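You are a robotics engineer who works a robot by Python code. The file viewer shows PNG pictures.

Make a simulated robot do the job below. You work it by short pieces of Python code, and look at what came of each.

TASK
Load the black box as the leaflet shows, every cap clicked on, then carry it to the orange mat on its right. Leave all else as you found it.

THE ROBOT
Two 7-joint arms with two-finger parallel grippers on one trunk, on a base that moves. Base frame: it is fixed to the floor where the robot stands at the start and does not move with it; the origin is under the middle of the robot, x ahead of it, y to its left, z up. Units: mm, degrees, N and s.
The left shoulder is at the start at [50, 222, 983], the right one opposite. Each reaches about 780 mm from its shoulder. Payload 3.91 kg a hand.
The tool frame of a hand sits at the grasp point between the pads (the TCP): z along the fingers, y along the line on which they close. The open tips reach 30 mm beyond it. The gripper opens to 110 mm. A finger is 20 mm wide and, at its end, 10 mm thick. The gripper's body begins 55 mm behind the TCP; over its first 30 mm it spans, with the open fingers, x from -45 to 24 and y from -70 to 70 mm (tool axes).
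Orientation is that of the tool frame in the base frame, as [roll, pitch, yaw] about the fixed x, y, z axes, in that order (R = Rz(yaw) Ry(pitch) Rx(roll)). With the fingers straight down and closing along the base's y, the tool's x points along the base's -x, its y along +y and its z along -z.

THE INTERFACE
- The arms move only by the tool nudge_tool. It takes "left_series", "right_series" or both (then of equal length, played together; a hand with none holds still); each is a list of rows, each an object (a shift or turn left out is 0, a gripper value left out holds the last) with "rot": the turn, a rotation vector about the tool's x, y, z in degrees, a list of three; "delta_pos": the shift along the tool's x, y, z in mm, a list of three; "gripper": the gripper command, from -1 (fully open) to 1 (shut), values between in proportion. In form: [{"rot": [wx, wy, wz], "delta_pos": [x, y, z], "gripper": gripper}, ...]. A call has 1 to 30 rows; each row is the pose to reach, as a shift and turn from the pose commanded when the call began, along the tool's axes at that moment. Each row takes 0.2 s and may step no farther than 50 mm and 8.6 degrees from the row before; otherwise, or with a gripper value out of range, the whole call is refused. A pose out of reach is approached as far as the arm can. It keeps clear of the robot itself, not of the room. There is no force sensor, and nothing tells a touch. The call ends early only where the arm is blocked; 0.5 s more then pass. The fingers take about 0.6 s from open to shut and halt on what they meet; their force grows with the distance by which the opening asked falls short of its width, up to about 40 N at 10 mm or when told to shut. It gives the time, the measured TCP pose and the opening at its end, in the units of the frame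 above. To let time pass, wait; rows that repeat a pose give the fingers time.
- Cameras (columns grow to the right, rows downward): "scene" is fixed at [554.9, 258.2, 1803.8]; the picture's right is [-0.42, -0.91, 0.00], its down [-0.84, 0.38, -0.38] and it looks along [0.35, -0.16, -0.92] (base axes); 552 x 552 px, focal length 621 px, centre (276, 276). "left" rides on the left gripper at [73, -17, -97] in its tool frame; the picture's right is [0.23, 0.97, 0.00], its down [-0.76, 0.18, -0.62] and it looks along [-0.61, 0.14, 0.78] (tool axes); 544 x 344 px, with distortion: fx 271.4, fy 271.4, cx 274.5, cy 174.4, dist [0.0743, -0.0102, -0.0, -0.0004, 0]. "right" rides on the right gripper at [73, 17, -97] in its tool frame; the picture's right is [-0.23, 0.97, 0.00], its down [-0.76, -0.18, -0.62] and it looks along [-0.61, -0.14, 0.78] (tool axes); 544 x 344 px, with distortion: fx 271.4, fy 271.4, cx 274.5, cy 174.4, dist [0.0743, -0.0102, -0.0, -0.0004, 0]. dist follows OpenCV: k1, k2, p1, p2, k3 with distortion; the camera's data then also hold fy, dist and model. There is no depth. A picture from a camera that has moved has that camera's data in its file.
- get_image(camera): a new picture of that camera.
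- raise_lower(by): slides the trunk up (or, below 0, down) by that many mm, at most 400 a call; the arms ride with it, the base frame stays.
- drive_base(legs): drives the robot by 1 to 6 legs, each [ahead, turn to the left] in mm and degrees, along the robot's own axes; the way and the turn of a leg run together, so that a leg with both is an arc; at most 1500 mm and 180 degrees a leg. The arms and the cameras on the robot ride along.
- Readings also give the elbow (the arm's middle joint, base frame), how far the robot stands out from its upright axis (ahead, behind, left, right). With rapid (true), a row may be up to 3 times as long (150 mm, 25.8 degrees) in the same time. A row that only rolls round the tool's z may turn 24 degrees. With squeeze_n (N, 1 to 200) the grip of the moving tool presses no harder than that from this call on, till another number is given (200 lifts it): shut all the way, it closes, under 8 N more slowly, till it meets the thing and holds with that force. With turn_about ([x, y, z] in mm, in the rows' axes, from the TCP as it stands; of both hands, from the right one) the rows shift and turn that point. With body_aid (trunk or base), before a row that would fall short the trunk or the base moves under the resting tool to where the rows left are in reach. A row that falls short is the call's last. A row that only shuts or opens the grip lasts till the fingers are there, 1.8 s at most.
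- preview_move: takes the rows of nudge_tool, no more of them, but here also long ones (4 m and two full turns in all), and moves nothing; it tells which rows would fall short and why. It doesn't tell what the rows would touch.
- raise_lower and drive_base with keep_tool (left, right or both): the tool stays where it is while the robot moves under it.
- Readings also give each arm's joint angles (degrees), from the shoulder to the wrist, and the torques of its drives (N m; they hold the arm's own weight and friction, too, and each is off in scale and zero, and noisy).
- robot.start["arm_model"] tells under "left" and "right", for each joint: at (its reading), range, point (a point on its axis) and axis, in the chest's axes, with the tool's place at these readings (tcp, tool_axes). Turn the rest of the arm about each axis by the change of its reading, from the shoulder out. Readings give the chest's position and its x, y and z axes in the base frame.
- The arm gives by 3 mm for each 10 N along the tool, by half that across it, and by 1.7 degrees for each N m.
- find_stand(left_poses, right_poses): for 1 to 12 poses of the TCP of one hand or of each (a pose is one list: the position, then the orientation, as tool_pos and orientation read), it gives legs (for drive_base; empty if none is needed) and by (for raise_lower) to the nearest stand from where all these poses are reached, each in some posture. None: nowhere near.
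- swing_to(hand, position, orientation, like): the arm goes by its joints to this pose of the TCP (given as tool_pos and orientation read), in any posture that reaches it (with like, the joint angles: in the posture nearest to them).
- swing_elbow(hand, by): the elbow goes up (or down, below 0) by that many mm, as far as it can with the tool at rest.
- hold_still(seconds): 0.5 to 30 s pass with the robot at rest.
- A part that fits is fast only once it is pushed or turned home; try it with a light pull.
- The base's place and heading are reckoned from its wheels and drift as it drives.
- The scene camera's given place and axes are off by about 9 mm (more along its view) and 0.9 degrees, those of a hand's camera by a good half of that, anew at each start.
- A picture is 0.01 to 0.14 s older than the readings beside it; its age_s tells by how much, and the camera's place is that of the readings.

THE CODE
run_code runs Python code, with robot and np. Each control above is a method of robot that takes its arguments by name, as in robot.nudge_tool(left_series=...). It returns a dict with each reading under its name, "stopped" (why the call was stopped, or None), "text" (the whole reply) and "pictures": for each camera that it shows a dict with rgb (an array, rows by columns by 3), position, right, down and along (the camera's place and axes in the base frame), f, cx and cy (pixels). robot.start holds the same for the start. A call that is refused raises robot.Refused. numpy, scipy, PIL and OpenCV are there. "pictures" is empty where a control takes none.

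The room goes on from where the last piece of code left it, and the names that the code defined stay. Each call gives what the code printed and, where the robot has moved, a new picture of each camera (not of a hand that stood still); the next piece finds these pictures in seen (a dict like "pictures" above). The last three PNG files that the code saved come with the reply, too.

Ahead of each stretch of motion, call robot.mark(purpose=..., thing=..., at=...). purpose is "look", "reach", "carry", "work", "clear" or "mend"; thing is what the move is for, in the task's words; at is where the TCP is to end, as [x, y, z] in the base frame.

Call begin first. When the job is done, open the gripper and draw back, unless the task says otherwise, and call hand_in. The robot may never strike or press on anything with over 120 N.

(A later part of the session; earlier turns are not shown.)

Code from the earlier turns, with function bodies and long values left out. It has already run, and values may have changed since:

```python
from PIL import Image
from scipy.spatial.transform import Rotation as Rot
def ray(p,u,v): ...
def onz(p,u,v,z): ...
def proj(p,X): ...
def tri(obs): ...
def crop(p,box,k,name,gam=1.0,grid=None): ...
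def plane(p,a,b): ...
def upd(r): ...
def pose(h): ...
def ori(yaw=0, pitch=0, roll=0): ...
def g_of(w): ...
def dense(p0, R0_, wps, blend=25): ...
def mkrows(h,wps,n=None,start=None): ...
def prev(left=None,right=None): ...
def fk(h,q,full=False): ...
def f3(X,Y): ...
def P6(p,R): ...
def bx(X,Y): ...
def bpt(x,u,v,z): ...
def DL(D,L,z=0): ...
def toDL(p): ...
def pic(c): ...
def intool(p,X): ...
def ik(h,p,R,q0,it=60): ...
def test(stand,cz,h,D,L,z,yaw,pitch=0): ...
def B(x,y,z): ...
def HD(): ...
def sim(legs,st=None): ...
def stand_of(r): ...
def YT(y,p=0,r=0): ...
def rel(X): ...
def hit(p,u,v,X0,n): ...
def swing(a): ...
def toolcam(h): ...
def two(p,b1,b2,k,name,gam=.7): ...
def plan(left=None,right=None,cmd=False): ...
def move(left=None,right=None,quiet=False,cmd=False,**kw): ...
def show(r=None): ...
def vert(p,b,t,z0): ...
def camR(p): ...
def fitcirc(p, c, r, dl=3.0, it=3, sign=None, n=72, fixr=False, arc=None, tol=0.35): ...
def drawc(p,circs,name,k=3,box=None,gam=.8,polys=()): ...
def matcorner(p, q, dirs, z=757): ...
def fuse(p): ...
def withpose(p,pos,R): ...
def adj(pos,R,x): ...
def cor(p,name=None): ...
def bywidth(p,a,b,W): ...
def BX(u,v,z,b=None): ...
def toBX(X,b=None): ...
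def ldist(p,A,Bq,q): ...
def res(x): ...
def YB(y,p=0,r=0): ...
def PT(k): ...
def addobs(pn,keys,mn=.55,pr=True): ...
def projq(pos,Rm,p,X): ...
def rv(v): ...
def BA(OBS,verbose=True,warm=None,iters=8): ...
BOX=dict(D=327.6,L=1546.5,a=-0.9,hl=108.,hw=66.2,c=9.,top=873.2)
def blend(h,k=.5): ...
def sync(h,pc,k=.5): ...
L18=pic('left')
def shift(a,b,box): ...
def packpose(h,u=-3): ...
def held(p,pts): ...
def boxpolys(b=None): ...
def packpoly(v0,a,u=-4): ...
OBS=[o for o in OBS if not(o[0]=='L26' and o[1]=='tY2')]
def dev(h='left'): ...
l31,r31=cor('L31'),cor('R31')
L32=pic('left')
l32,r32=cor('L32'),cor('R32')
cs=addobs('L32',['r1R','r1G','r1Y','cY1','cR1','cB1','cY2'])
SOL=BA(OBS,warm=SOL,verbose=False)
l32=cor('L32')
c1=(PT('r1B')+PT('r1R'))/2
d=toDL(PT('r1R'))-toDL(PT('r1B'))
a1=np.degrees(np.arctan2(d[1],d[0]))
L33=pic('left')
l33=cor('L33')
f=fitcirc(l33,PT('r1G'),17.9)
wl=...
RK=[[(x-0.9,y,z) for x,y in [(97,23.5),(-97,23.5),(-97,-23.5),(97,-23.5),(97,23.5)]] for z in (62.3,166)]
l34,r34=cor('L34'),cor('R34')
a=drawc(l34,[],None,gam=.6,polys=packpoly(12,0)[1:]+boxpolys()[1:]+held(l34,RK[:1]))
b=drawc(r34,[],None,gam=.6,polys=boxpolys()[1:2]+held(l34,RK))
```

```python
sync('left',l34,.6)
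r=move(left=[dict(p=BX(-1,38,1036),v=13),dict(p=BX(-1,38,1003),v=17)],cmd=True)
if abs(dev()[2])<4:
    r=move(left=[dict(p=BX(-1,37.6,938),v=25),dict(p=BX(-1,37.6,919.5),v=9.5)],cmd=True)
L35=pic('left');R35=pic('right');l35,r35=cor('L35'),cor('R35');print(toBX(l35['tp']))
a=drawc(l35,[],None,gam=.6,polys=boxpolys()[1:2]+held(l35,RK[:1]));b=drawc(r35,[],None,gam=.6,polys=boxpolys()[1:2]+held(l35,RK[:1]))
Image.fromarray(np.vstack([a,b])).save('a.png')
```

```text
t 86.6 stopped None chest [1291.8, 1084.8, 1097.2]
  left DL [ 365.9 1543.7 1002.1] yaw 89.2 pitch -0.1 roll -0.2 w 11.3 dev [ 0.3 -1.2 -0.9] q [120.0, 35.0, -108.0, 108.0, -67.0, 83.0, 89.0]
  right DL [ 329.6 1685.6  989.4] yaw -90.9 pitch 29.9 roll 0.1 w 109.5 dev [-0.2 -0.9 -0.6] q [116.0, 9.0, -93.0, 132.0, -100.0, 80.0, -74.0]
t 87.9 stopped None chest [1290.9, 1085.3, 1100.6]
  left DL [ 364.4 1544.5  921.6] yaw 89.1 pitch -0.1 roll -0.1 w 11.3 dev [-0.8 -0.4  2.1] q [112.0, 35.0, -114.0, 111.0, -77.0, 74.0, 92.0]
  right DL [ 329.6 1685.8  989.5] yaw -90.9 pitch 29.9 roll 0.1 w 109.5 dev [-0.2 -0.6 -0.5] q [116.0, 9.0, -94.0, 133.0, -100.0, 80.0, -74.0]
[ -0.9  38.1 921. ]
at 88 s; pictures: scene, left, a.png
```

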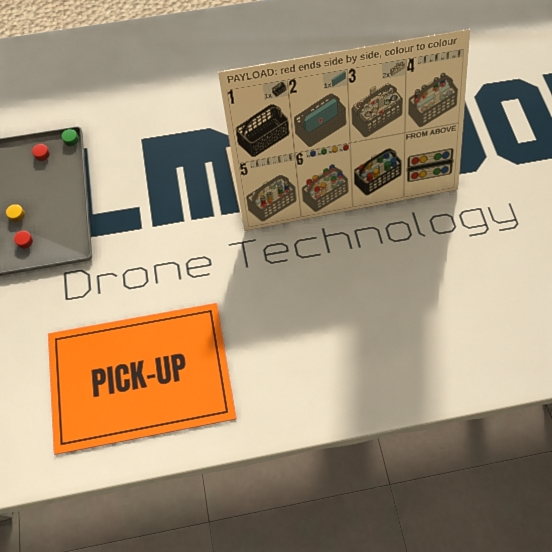

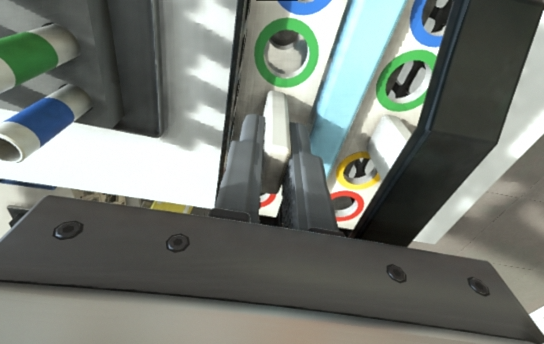

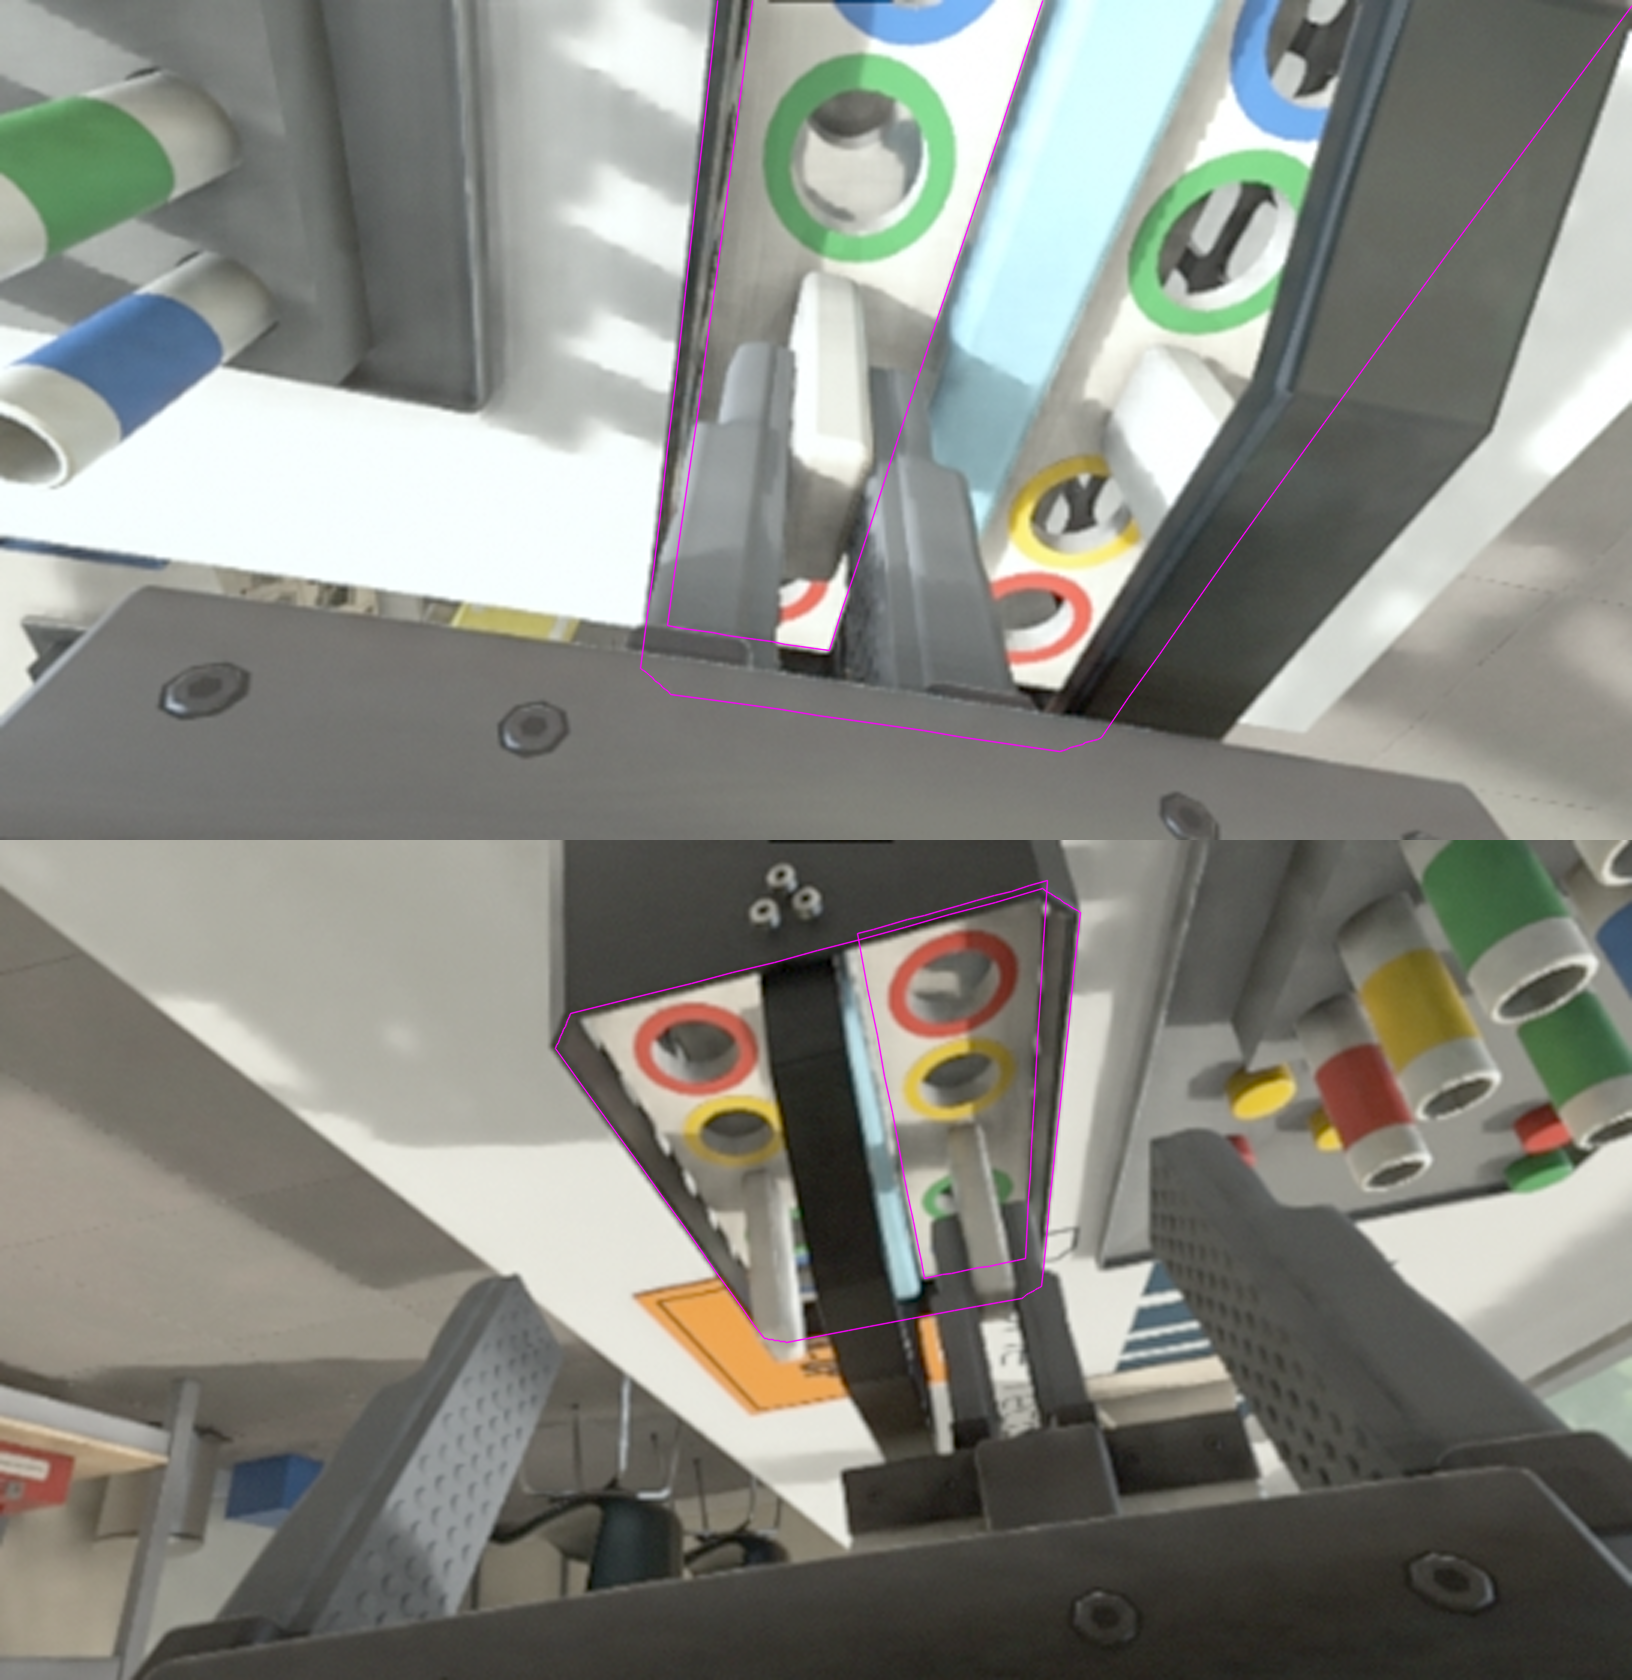

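```python
def boxpts(lo,hi,st=2.):
    g=[np.linspace(a,b,max(2,int((b-a)/st)+1)) for a,b in zip(lo,hi)]
    P=np.stack(np.meshgrid(*g,indexing='ij'),-1).reshape(-1,3)
    m=np.zeros(len(P),bool)
    for j in range(3): m|=(P[:,j]==lo[j])|(P[:,j]==hi[j])
    return P[m]
HP=[(-104,850),(-103,899),(-78,945),(-51,962),(51,962),(78,945),(103,899),(104,850)]
hs=[]
for (u0,z0),(u1,z1) in zip(HP[:-1],HP[1:]):
    n=np.array([z1-z0,-(u1-u0)],float);n/=np.linalg.norm(n)
    for t in np.linspace(0,1,int(np.hypot(u1-u0,z1-z0)/2)+1):
        for d in(0,6):
            for v in(-10,-5,0,5,10): hs.append((u0+t*(u1-u0)+d*n[0],v,z0+t*(z1-z0)+d*n[1]))
OB={'handle':np.array(hs),'tab':np.vstack([boxpts((-14,v-6,860),(14,v+6,918)) for v in(-37.5,37.5)]),
    'rim':np.array([(u,v,873.5) for u in np.arange(-100,101,2) for v in(-66,-63.5,63.5,66)]+[(u,v,873.5) for u in(-108,-105.5,105.5,108) for v in np.arange(-58,59,2)]),
    'pack':np.array([(u,v,866.) for u in np.arange(-92,86,2) for v in(-12,-6,0,6,12)])}
def gboxes(w):
    b=[]
    for s_ in(1,-1):
        for x,t,z0,z1 in((10,10.5,2,30),(11.5,15,-45,2),(14,17,-55,-45)):
            y=sorted((s_*w/2,s_*(w/2+t)));b.append(((-x,y[0],z0),(x,y[1],z1)))
    return b+[((-45,-70,-130),(24,70,-55)),((60,-42,-135),(106,4,-82)),((-48,-48,-240),(48,48,-130))]
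RB=lambda:Rot.from_euler('z',-13.3+BOX['a'],degrees=True)
def clearance(p,R,w,obs):
    out={}
    for k,P in obs.items():
        Xw=np.array(BX(0,0,0))+RB().apply(P[:,[1,0,2]]);X=R.inv().apply(Xw-p);best=1e9
        for lo,hi in gboxes(w):
            lo,hi=np.array(lo),np.array(hi);q=np.maximum(lo-X,X-hi);d=np.linalg.norm(np.maximum(q,0),axis=1)+np.minimum(q.max(1),0);best=min(best,d.min())
        out[k]=round(float(best),1)
    return out
def cyl(u,v,r,z0,z1):
    th=np.linspace(0,2*np.pi,40);return np.array([(u+r*np.cos(a),v+r*np.sin(a),z) for a in th for z in np.linspace(z0,z1,6)])
HU=dict(R=71.9,Y=33.8,G=-33.8,B=-71.9)
def test_hole(c,side,ztop,yaw,pitch,G,w,rn):
    R=YB(yaw,pitch);p=BX(HU[c],37.5*side,ztop)-R.apply(G)
    o=dict(OB,nb=np.vstack([cyl(HU[k],37.5*side,rn,860,ztop) for k in HU if k!=c]))
    return clearance(p,R,w,o)
for zt in(872,884):
  for c,yaw,pt in(('G',135,15),('G',135,22),('G',125,22),('B',135,15),('B',135,22),('Y',45,-15),('Y',45,-22),('R',45,-22),('R',135,22),('Y',125,22)):
    sg=np.sign(pt)
    print(zt,c,yaw,pt,'tube',test_hole(c,1,zt,yaw,pt,[-5*sg,0,15],29,12),'cap',test_hole(c,1,zt+3,yaw,pt,[-3*sg,0,22],34,14.7))
```

```text
872 G 135 15 tube {'handle': -12.8, 'tab': 1.3, 'rim': -1.6, 'pack': 3.0, 'nb': -0.0} cap {'handle': -5.2, 'tab': 1.1, 'rim': -1.5, 'pack': 2.8, 'nb': -1.0}
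872 G 135 22 tube {'handle': -7.6, 'tab': -0.2, 'rim': -2.3, 'pack': 2.2, 'nb': -0.6} cap {'handle': -0.9, 'tab': 0.3, 'rim': -1.8, 'pack': 3.4, 'nb': -1.5}
872 G 125 22 tube {'handle': -10.8, 'tab': 2.5, 'rim': -2.7, 'pack': 0.6, 'nb': 2.8} cap {'handle': -3.0, 'tab': 3.4, 'rim': -2.9, 'pack': 2.1, 'nb': 2.3}
872 B 135 15 tube {'handle': 0.3, 'tab': 34.5, 'rim': -1.7, 'pack': 3.0, 'nb': 6.5} cap {'handle': 3.9, 'tab': 33.0, 'rim': -1.6, 'pack': 2.8, 'nb': 3.4}
872 B 135 22 tube {'handle': 7.9, 'tab': 33.3, 'rim': -2.4, 'pack': 2.2, 'nb': 4.9} cap {'handle': 5.3, 'tab': 32.5, 'rim': -1.9, 'pack': 3.4, 'nb': 3.0}
872 Y 45 -15 tube {'handle': -5.9, 'tab': 1.3, 'rim': -1.6, 'pack': 3.0, 'nb': -0.3} cap {'handle': -0.6, 'tab': 1.1, 'rim': -1.5, 'pack': 2.8, 'nb': -1.2}
872 Y 45 -22 tube {'handle': -2.1, 'tab': -0.2, 'rim': -2.3, 'pack': 2.2, 'nb': -0.7} cap {'handle': 5.3, 'tab': 0.3, 'rim': -1.8, 'pack': 3.4, 'nb': -1.4}
872 R 45 -22 tube {'handle': 7.9, 'tab': 33.3, 'rim': -2.4, 'pack': 2.2, 'nb': 4.8} cap {'handle': 5.3, 'tab': 32.5, 'rim': -1.9, 'pack': 3.9, 'nb': 3.0}
872 R 135 22 tube {'handle': -17.7, 'tab': 7.7, 'rim': -2.3, 'pack': 2.2, 'nb': -0.6} cap {'handle': -10.9, 'tab': 11.5, 'rim': -2.0, 'pack': 3.4, 'nb': -1.5}
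872 Y 125 22 tube {'handle': -21.3, 'tab': -7.5, 'rim': -2.4, 'pack': 0.5, 'nb': 9.0} cap {'handle': -14.9, 'tab': -7.3, 'rim': -2.6, 'pack': 2.1, 'nb': 7.1}
884 G 135 15 tube {'handle': -3.5, 'tab': 1.3, 'rim': 0.1, 'pack': 5.1, 'nb': -0.0} cap {'handle': 6.4, 'tab': 1.1, 'rim': 2.4, 'pack': 14.0, 'nb': -1.0}
884 G 135 22 tube {'handle': 0.4, 'tab': -0.2, 'rim': 0.3, 'pack': 5.5, 'nb': -0.6} cap {'handle': 10.2, 'tab': 0.3, 'rim': 1.4, 'pack': 13.7, 'nb': -1.5}
884 G 125 22 tube {'handle': -1.7, 'tab': 2.5, 'rim': -0.4, 'pack': 4.4, 'nb': 2.8} cap {'handle': 8.1, 'tab': 3.4, 'rim': 1.3, 'pack': 11.8, 'nb': 2.3}
884 B 135 15 tube {'handle': 5.9, 'tab': 34.5, 'rim': 0.1, 'pack': 5.1, 'nb': 6.5} cap {'handle': 3.1, 'tab': 33.0, 'rim': 2.5, 'pack': 14.0, 'nb': 3.5}
884 B 135 22 tube {'handle': 6.9, 'tab': 33.3, 'rim': 0.4, 'pack': 5.5, 'nb': 5.4} cap {'handle': 5.4, 'tab': 32.5, 'rim': 1.5, 'pack': 13.7, 'nb': 2.8}
884 Y 45 -15 tube {'handle': 0.7, 'tab': 1.3, 'rim': 0.1, 'pack': 5.1, 'nb': -0.3} cap {'handle': 8.2, 'tab': 1.1, 'rim': 2.4, 'pack': 14.0, 'nb': -1.2}
884 Y 45 -22 tube {'handle': 6.1, 'tab': -0.2, 'rim': 0.3, 'pack': 5.5, 'nb': -0.7} cap {'handle': 14.1, 'tab': 0.3, 'rim': 1.4, 'pack': 13.7, 'nb': -1.4}
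884 R 45 -22 tube {'handle': 6.9, 'tab': 33.3, 'rim': 0.4, 'pack': 5.5, 'nb': 5.4} cap {'handle': 5.4, 'tab': 32.5, 'rim': 1.5, 'pack': 15.0, 'nb': 2.8}
884 R 135 22 tube {'handle': -10.1, 'tab': 14.2, 'rim': 0.5, 'pack': 5.5, 'nb': -0.6} cap {'handle': -3.0, 'tab': 14.8, 'rim': 1.4, 'pack': 13.7, 'nb': -1.5}
884 Y 125 22 tube {'handle': -13.8, 'tab': -7.5, 'rim': -0.4, 'pack': 4.4, 'nb': 9.3} cap {'handle': -7.7, 'tab': -5.2, 'rim': 1.4, 'pack': 11.8, 'nb': 7.1}
at 88 s; pictures: none, as the robot has not moved
```

```python
l18,l28,l33=cor('L18'),cor('L28'),cor('L33')
for z in(780,786,792,798):
    f=fitcirc(l18,np.r_[PT('r2Y')[:2],z],12.7,dl=4);g=fitcirc(l18,np.r_[PT('r2R')[:2],z],12.7,dl=4);h=fitcirc(l28,np.r_[PT('r2G')[:2],z],12.7,dl=4)
    for n,q in(('r2Y',f),('r2R',g),('r2G',h)):
        if q: print(z,n,toDL(q[0])-toDL(np.r_[PT(n)[:2],z]),np.round(q[1:],2))
crop(L18,(355,0,480,130),8,'a.png',1,10)
crop(L33,(245,10,330,95),10,'b.png',1.2,10)
crop(L32,(0,20,130,120),9,'c.png',.8,10)
```

```text
780 r2R [-9.2  3.2  0. ] [13.9  0.6  0.1]
780 r2G [-2.   2.7  0. ] [13.6  0.5  0.1]
786 r2R [-6.2  2.4  0. ] [13.5  0.6  0.1]
786 r2G [-1.4  1.8  0. ] [13.3  0.5  0.1]
792 r2R [-3.1  1.7  0. ] [13.1  0.6  0.1]
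792 r2G [-0.8  0.8  0. ] [12.9  0.5  0.1]
798 r2R [-0.1  1.   0. ] [12.7  0.6  0.1]
798 r2G [-0.1 -0.2  0. ] [12.6  0.5  0.2]
at 88 s; pictures: a.png, b.png, c.png
```

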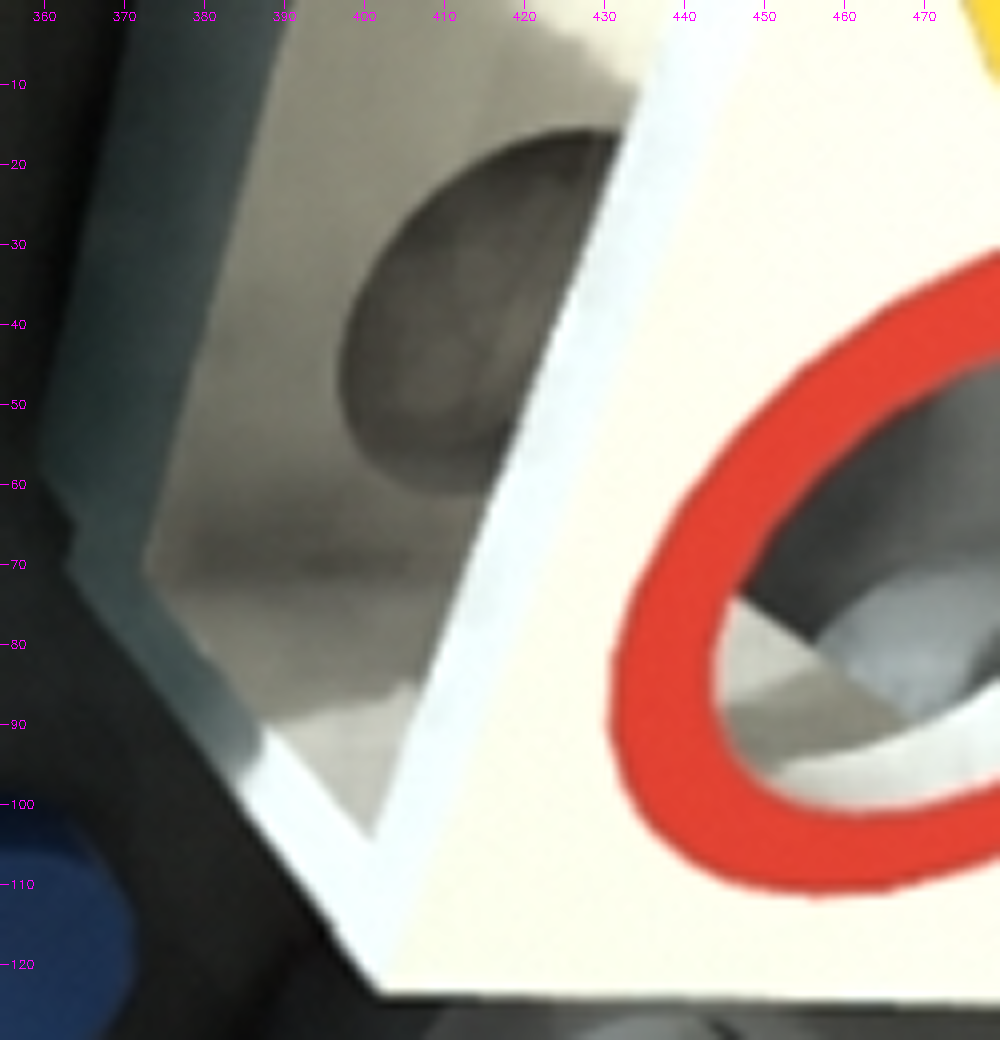

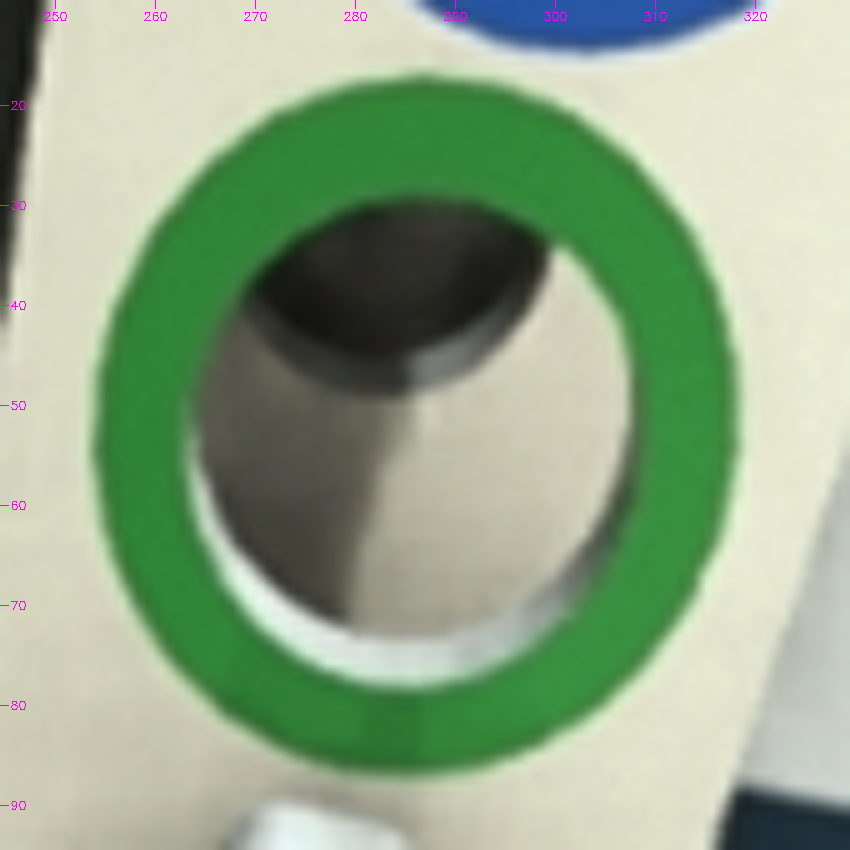

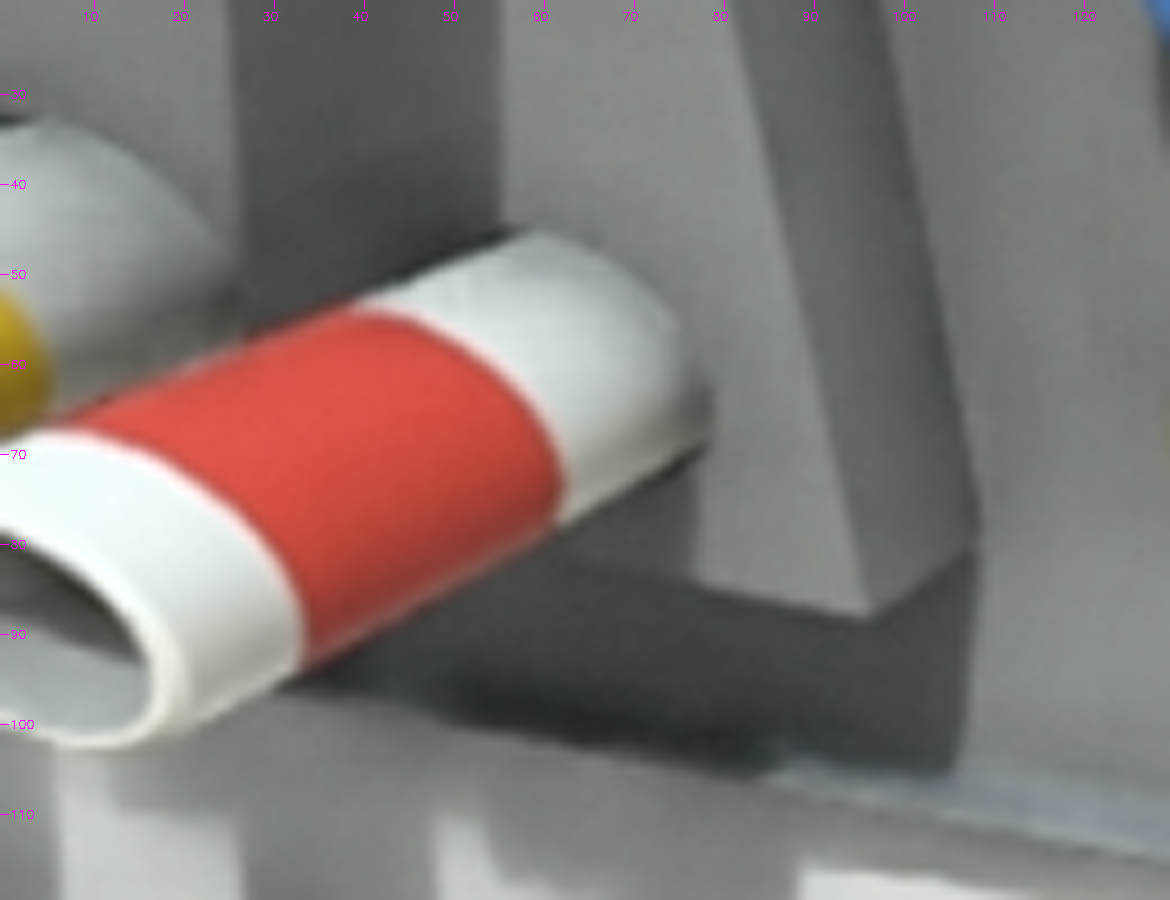

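```python
import inspect
show()
```

```text
t 87.9 stopped None chest [1290.9, 1085.3, 1100.6]
  left DL [ 364.4 1544.5  921.6] yaw 89.1 pitch -0.1 roll -0.1 w 11.3 dev [-0.8 -0.4  2.1] q [112.0, 35.0, -114.0, 111.0, -77.0, 74.0, 92.0]
  right DL [ 329.6 1685.8  989.5] yaw -90.9 pitch 29.9 roll 0.1 w 109.5 dev [-0.2 -0.6 -0.5] q [116.0, 9.0, -94.0, 133.0, -100.0, 80.0, -74.0]
at 88 s; pictures: none, as the robot has not moved
```

```python
from PIL import Image
for n in ['L35','R35']:
    Image.fromarray(globals()[n]['rgb']).resize((1632,1032),Image.BICUBIC).save(n+'.png')
S36=pic('scene');Image.fromarray(S36['rgb']).resize((1104,1104),Image.BICUBIC).save('S36.png')
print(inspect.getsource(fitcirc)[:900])
```

```text
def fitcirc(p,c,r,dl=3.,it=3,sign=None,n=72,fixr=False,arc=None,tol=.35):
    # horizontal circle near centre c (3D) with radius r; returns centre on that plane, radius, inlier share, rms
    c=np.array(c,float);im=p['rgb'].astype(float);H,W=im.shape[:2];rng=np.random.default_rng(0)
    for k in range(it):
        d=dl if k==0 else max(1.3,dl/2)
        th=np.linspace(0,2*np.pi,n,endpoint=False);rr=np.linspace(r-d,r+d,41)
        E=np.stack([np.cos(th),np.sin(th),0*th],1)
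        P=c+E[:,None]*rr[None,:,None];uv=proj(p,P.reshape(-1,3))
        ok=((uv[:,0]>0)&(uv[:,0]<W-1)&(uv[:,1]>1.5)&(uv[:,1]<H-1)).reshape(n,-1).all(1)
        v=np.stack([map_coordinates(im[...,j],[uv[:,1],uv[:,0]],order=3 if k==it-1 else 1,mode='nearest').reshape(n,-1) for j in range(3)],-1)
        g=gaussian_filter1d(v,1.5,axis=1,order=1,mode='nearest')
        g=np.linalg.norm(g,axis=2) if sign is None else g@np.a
at 88 s; pictures: L35.png, R35.png, S36.png
```

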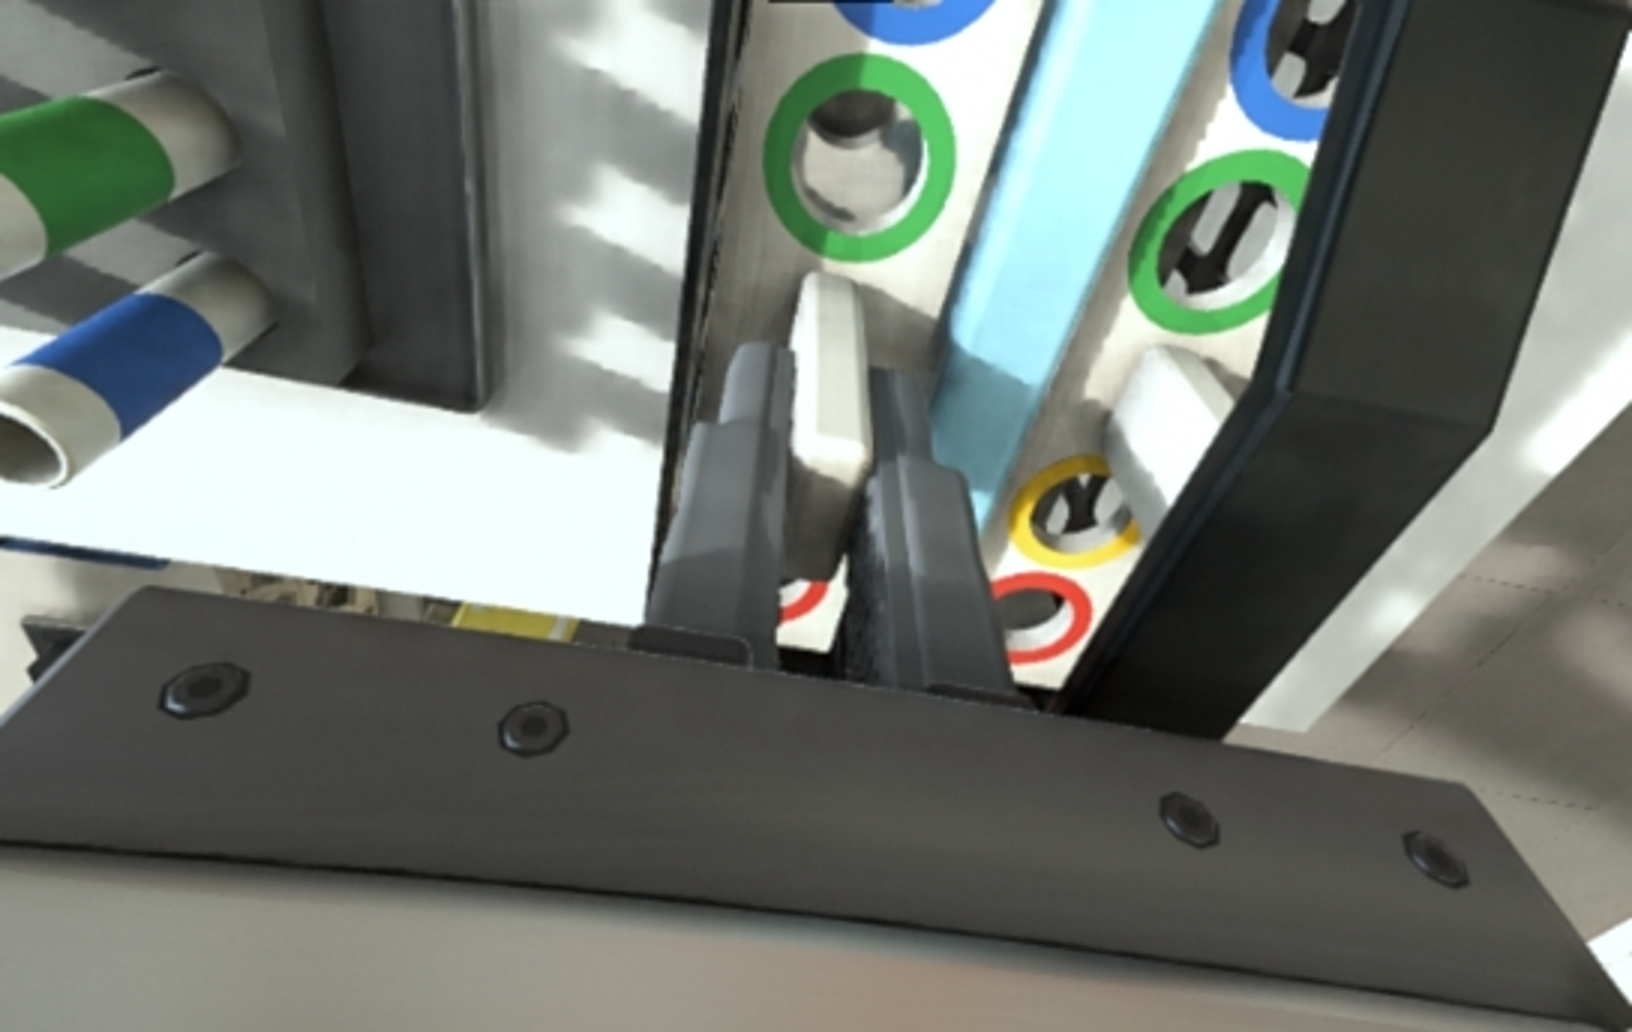

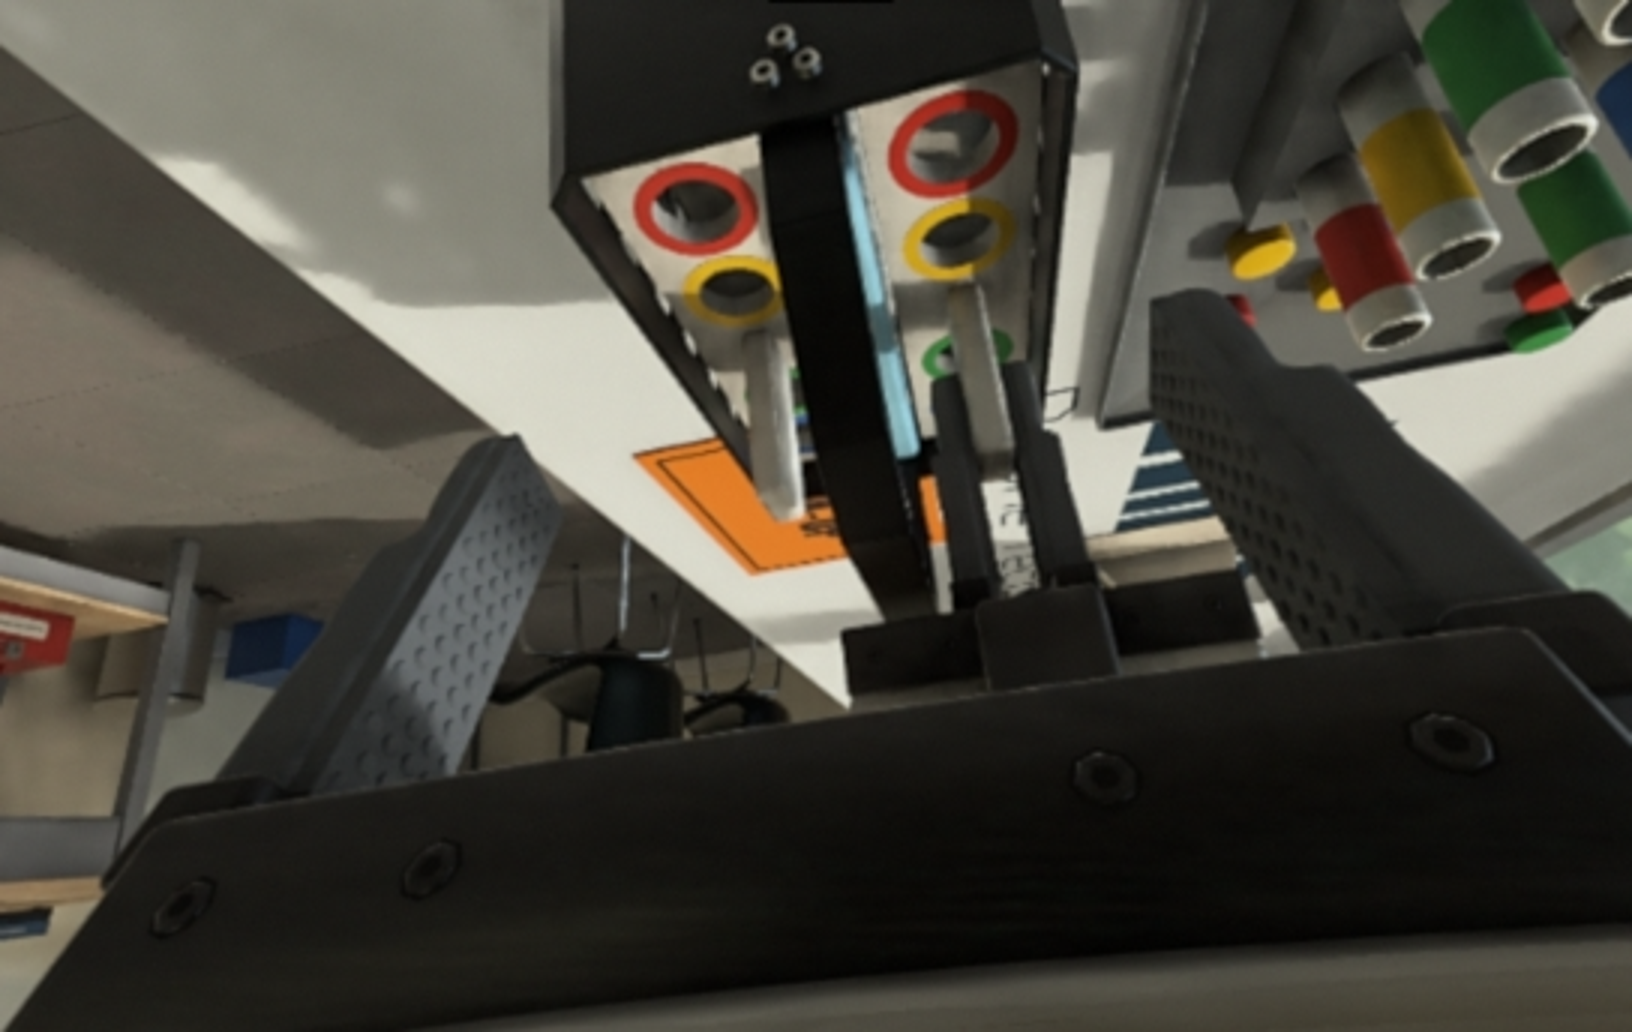

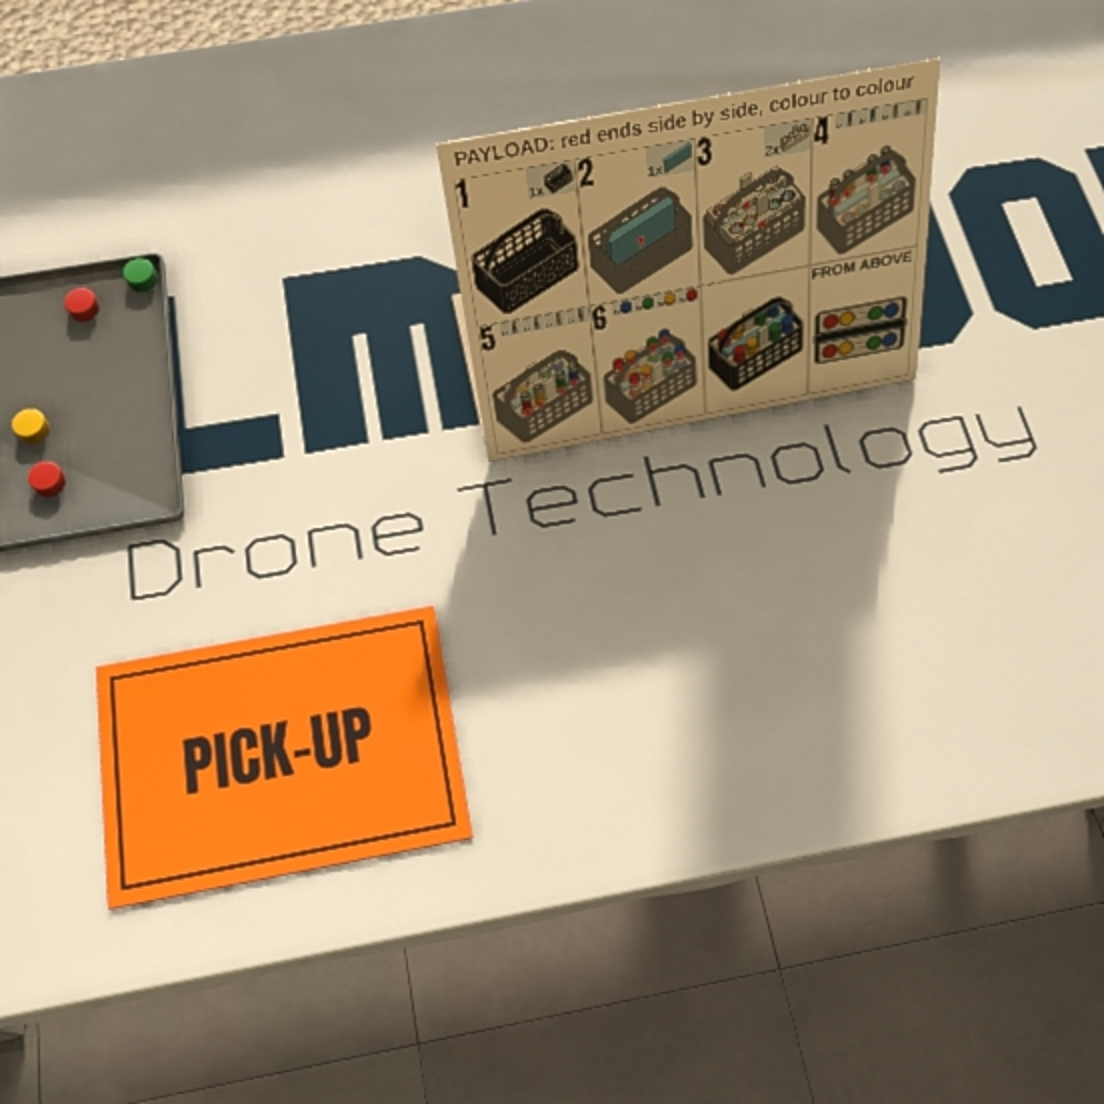

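```python
l35,r35=cor('L35'),cor('R35')
for nm,p in(('L',l35),('R',r35)):
    for side in(1,-1):
        for c in 'RYGB':
            X=BX(HU[c],37.5*side,858);uv=proj(p,X)[0]
            if not(0<uv[0]<544 and -10<uv[1]<230): continue
            f=fitcirc(p,X,17.8,dl=3.5)
            if f: 
                zz=p['position'][2]-(p['position'][2]-858)*17.8/f[1]
                print(nm,side,c,uv.round(),np.round(toBX(f[0]),1),'r %.2f in %.2f rms %.2f'%f[1:],'z by radius %.1f'%zz)
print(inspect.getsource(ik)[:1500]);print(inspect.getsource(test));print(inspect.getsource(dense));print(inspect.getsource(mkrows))
```

```text
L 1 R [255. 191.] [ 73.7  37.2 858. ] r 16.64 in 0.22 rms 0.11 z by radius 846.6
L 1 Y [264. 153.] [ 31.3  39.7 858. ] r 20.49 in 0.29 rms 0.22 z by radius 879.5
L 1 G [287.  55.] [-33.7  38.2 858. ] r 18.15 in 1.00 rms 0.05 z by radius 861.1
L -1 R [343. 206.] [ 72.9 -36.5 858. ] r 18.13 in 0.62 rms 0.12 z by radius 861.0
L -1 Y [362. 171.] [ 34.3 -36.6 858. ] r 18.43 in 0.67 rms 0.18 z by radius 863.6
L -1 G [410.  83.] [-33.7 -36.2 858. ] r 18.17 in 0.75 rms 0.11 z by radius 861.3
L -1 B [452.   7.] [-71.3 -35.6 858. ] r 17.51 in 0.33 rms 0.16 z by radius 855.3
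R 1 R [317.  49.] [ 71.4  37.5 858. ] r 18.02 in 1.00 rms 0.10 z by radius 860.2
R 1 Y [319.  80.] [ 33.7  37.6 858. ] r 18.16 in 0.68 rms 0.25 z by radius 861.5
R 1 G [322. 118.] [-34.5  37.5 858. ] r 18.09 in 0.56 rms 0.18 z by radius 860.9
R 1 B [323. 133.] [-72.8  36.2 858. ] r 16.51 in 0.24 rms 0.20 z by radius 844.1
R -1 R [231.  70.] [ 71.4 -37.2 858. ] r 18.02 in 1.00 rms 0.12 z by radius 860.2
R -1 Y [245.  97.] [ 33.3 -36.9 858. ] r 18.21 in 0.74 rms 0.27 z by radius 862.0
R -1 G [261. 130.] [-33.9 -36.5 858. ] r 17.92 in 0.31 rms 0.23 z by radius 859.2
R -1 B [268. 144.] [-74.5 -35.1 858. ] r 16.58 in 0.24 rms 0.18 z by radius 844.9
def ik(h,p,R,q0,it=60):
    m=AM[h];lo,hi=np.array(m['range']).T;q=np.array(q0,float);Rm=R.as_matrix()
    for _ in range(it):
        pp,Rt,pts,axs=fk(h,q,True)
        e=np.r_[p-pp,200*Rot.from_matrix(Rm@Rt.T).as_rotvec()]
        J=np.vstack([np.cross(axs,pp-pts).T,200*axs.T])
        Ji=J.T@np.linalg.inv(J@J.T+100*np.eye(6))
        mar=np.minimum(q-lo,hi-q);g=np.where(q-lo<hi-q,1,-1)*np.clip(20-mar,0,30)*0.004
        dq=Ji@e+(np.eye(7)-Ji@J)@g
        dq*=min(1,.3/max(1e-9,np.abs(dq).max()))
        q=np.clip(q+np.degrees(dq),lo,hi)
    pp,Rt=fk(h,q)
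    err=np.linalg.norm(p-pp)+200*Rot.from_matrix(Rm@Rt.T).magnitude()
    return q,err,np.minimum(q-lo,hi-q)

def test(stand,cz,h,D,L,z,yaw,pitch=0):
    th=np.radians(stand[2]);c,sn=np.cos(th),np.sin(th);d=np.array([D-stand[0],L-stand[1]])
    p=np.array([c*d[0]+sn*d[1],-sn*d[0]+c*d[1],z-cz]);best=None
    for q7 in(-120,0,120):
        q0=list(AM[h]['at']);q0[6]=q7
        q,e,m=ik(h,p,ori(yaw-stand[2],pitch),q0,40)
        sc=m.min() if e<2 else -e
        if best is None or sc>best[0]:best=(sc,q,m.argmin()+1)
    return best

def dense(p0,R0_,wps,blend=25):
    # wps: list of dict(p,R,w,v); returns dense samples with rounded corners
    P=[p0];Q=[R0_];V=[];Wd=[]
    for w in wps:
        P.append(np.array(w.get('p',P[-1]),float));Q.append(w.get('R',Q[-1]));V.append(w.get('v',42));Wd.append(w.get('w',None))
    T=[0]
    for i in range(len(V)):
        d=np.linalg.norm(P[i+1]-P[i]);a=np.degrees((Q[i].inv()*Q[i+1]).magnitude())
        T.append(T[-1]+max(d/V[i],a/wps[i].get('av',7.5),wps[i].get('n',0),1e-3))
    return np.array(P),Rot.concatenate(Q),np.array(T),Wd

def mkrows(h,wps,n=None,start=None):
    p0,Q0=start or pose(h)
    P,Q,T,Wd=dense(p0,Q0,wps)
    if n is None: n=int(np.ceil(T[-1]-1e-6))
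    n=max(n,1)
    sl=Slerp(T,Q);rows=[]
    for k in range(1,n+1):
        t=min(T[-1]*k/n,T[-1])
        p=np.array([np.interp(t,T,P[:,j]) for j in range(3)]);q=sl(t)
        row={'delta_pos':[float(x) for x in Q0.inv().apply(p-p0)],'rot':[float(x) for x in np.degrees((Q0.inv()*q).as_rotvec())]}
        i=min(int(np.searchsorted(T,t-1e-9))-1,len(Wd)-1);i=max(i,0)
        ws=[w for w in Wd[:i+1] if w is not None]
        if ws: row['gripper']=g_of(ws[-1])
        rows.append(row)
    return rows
at 88 s; pictures: none, as the robot has not moved
```

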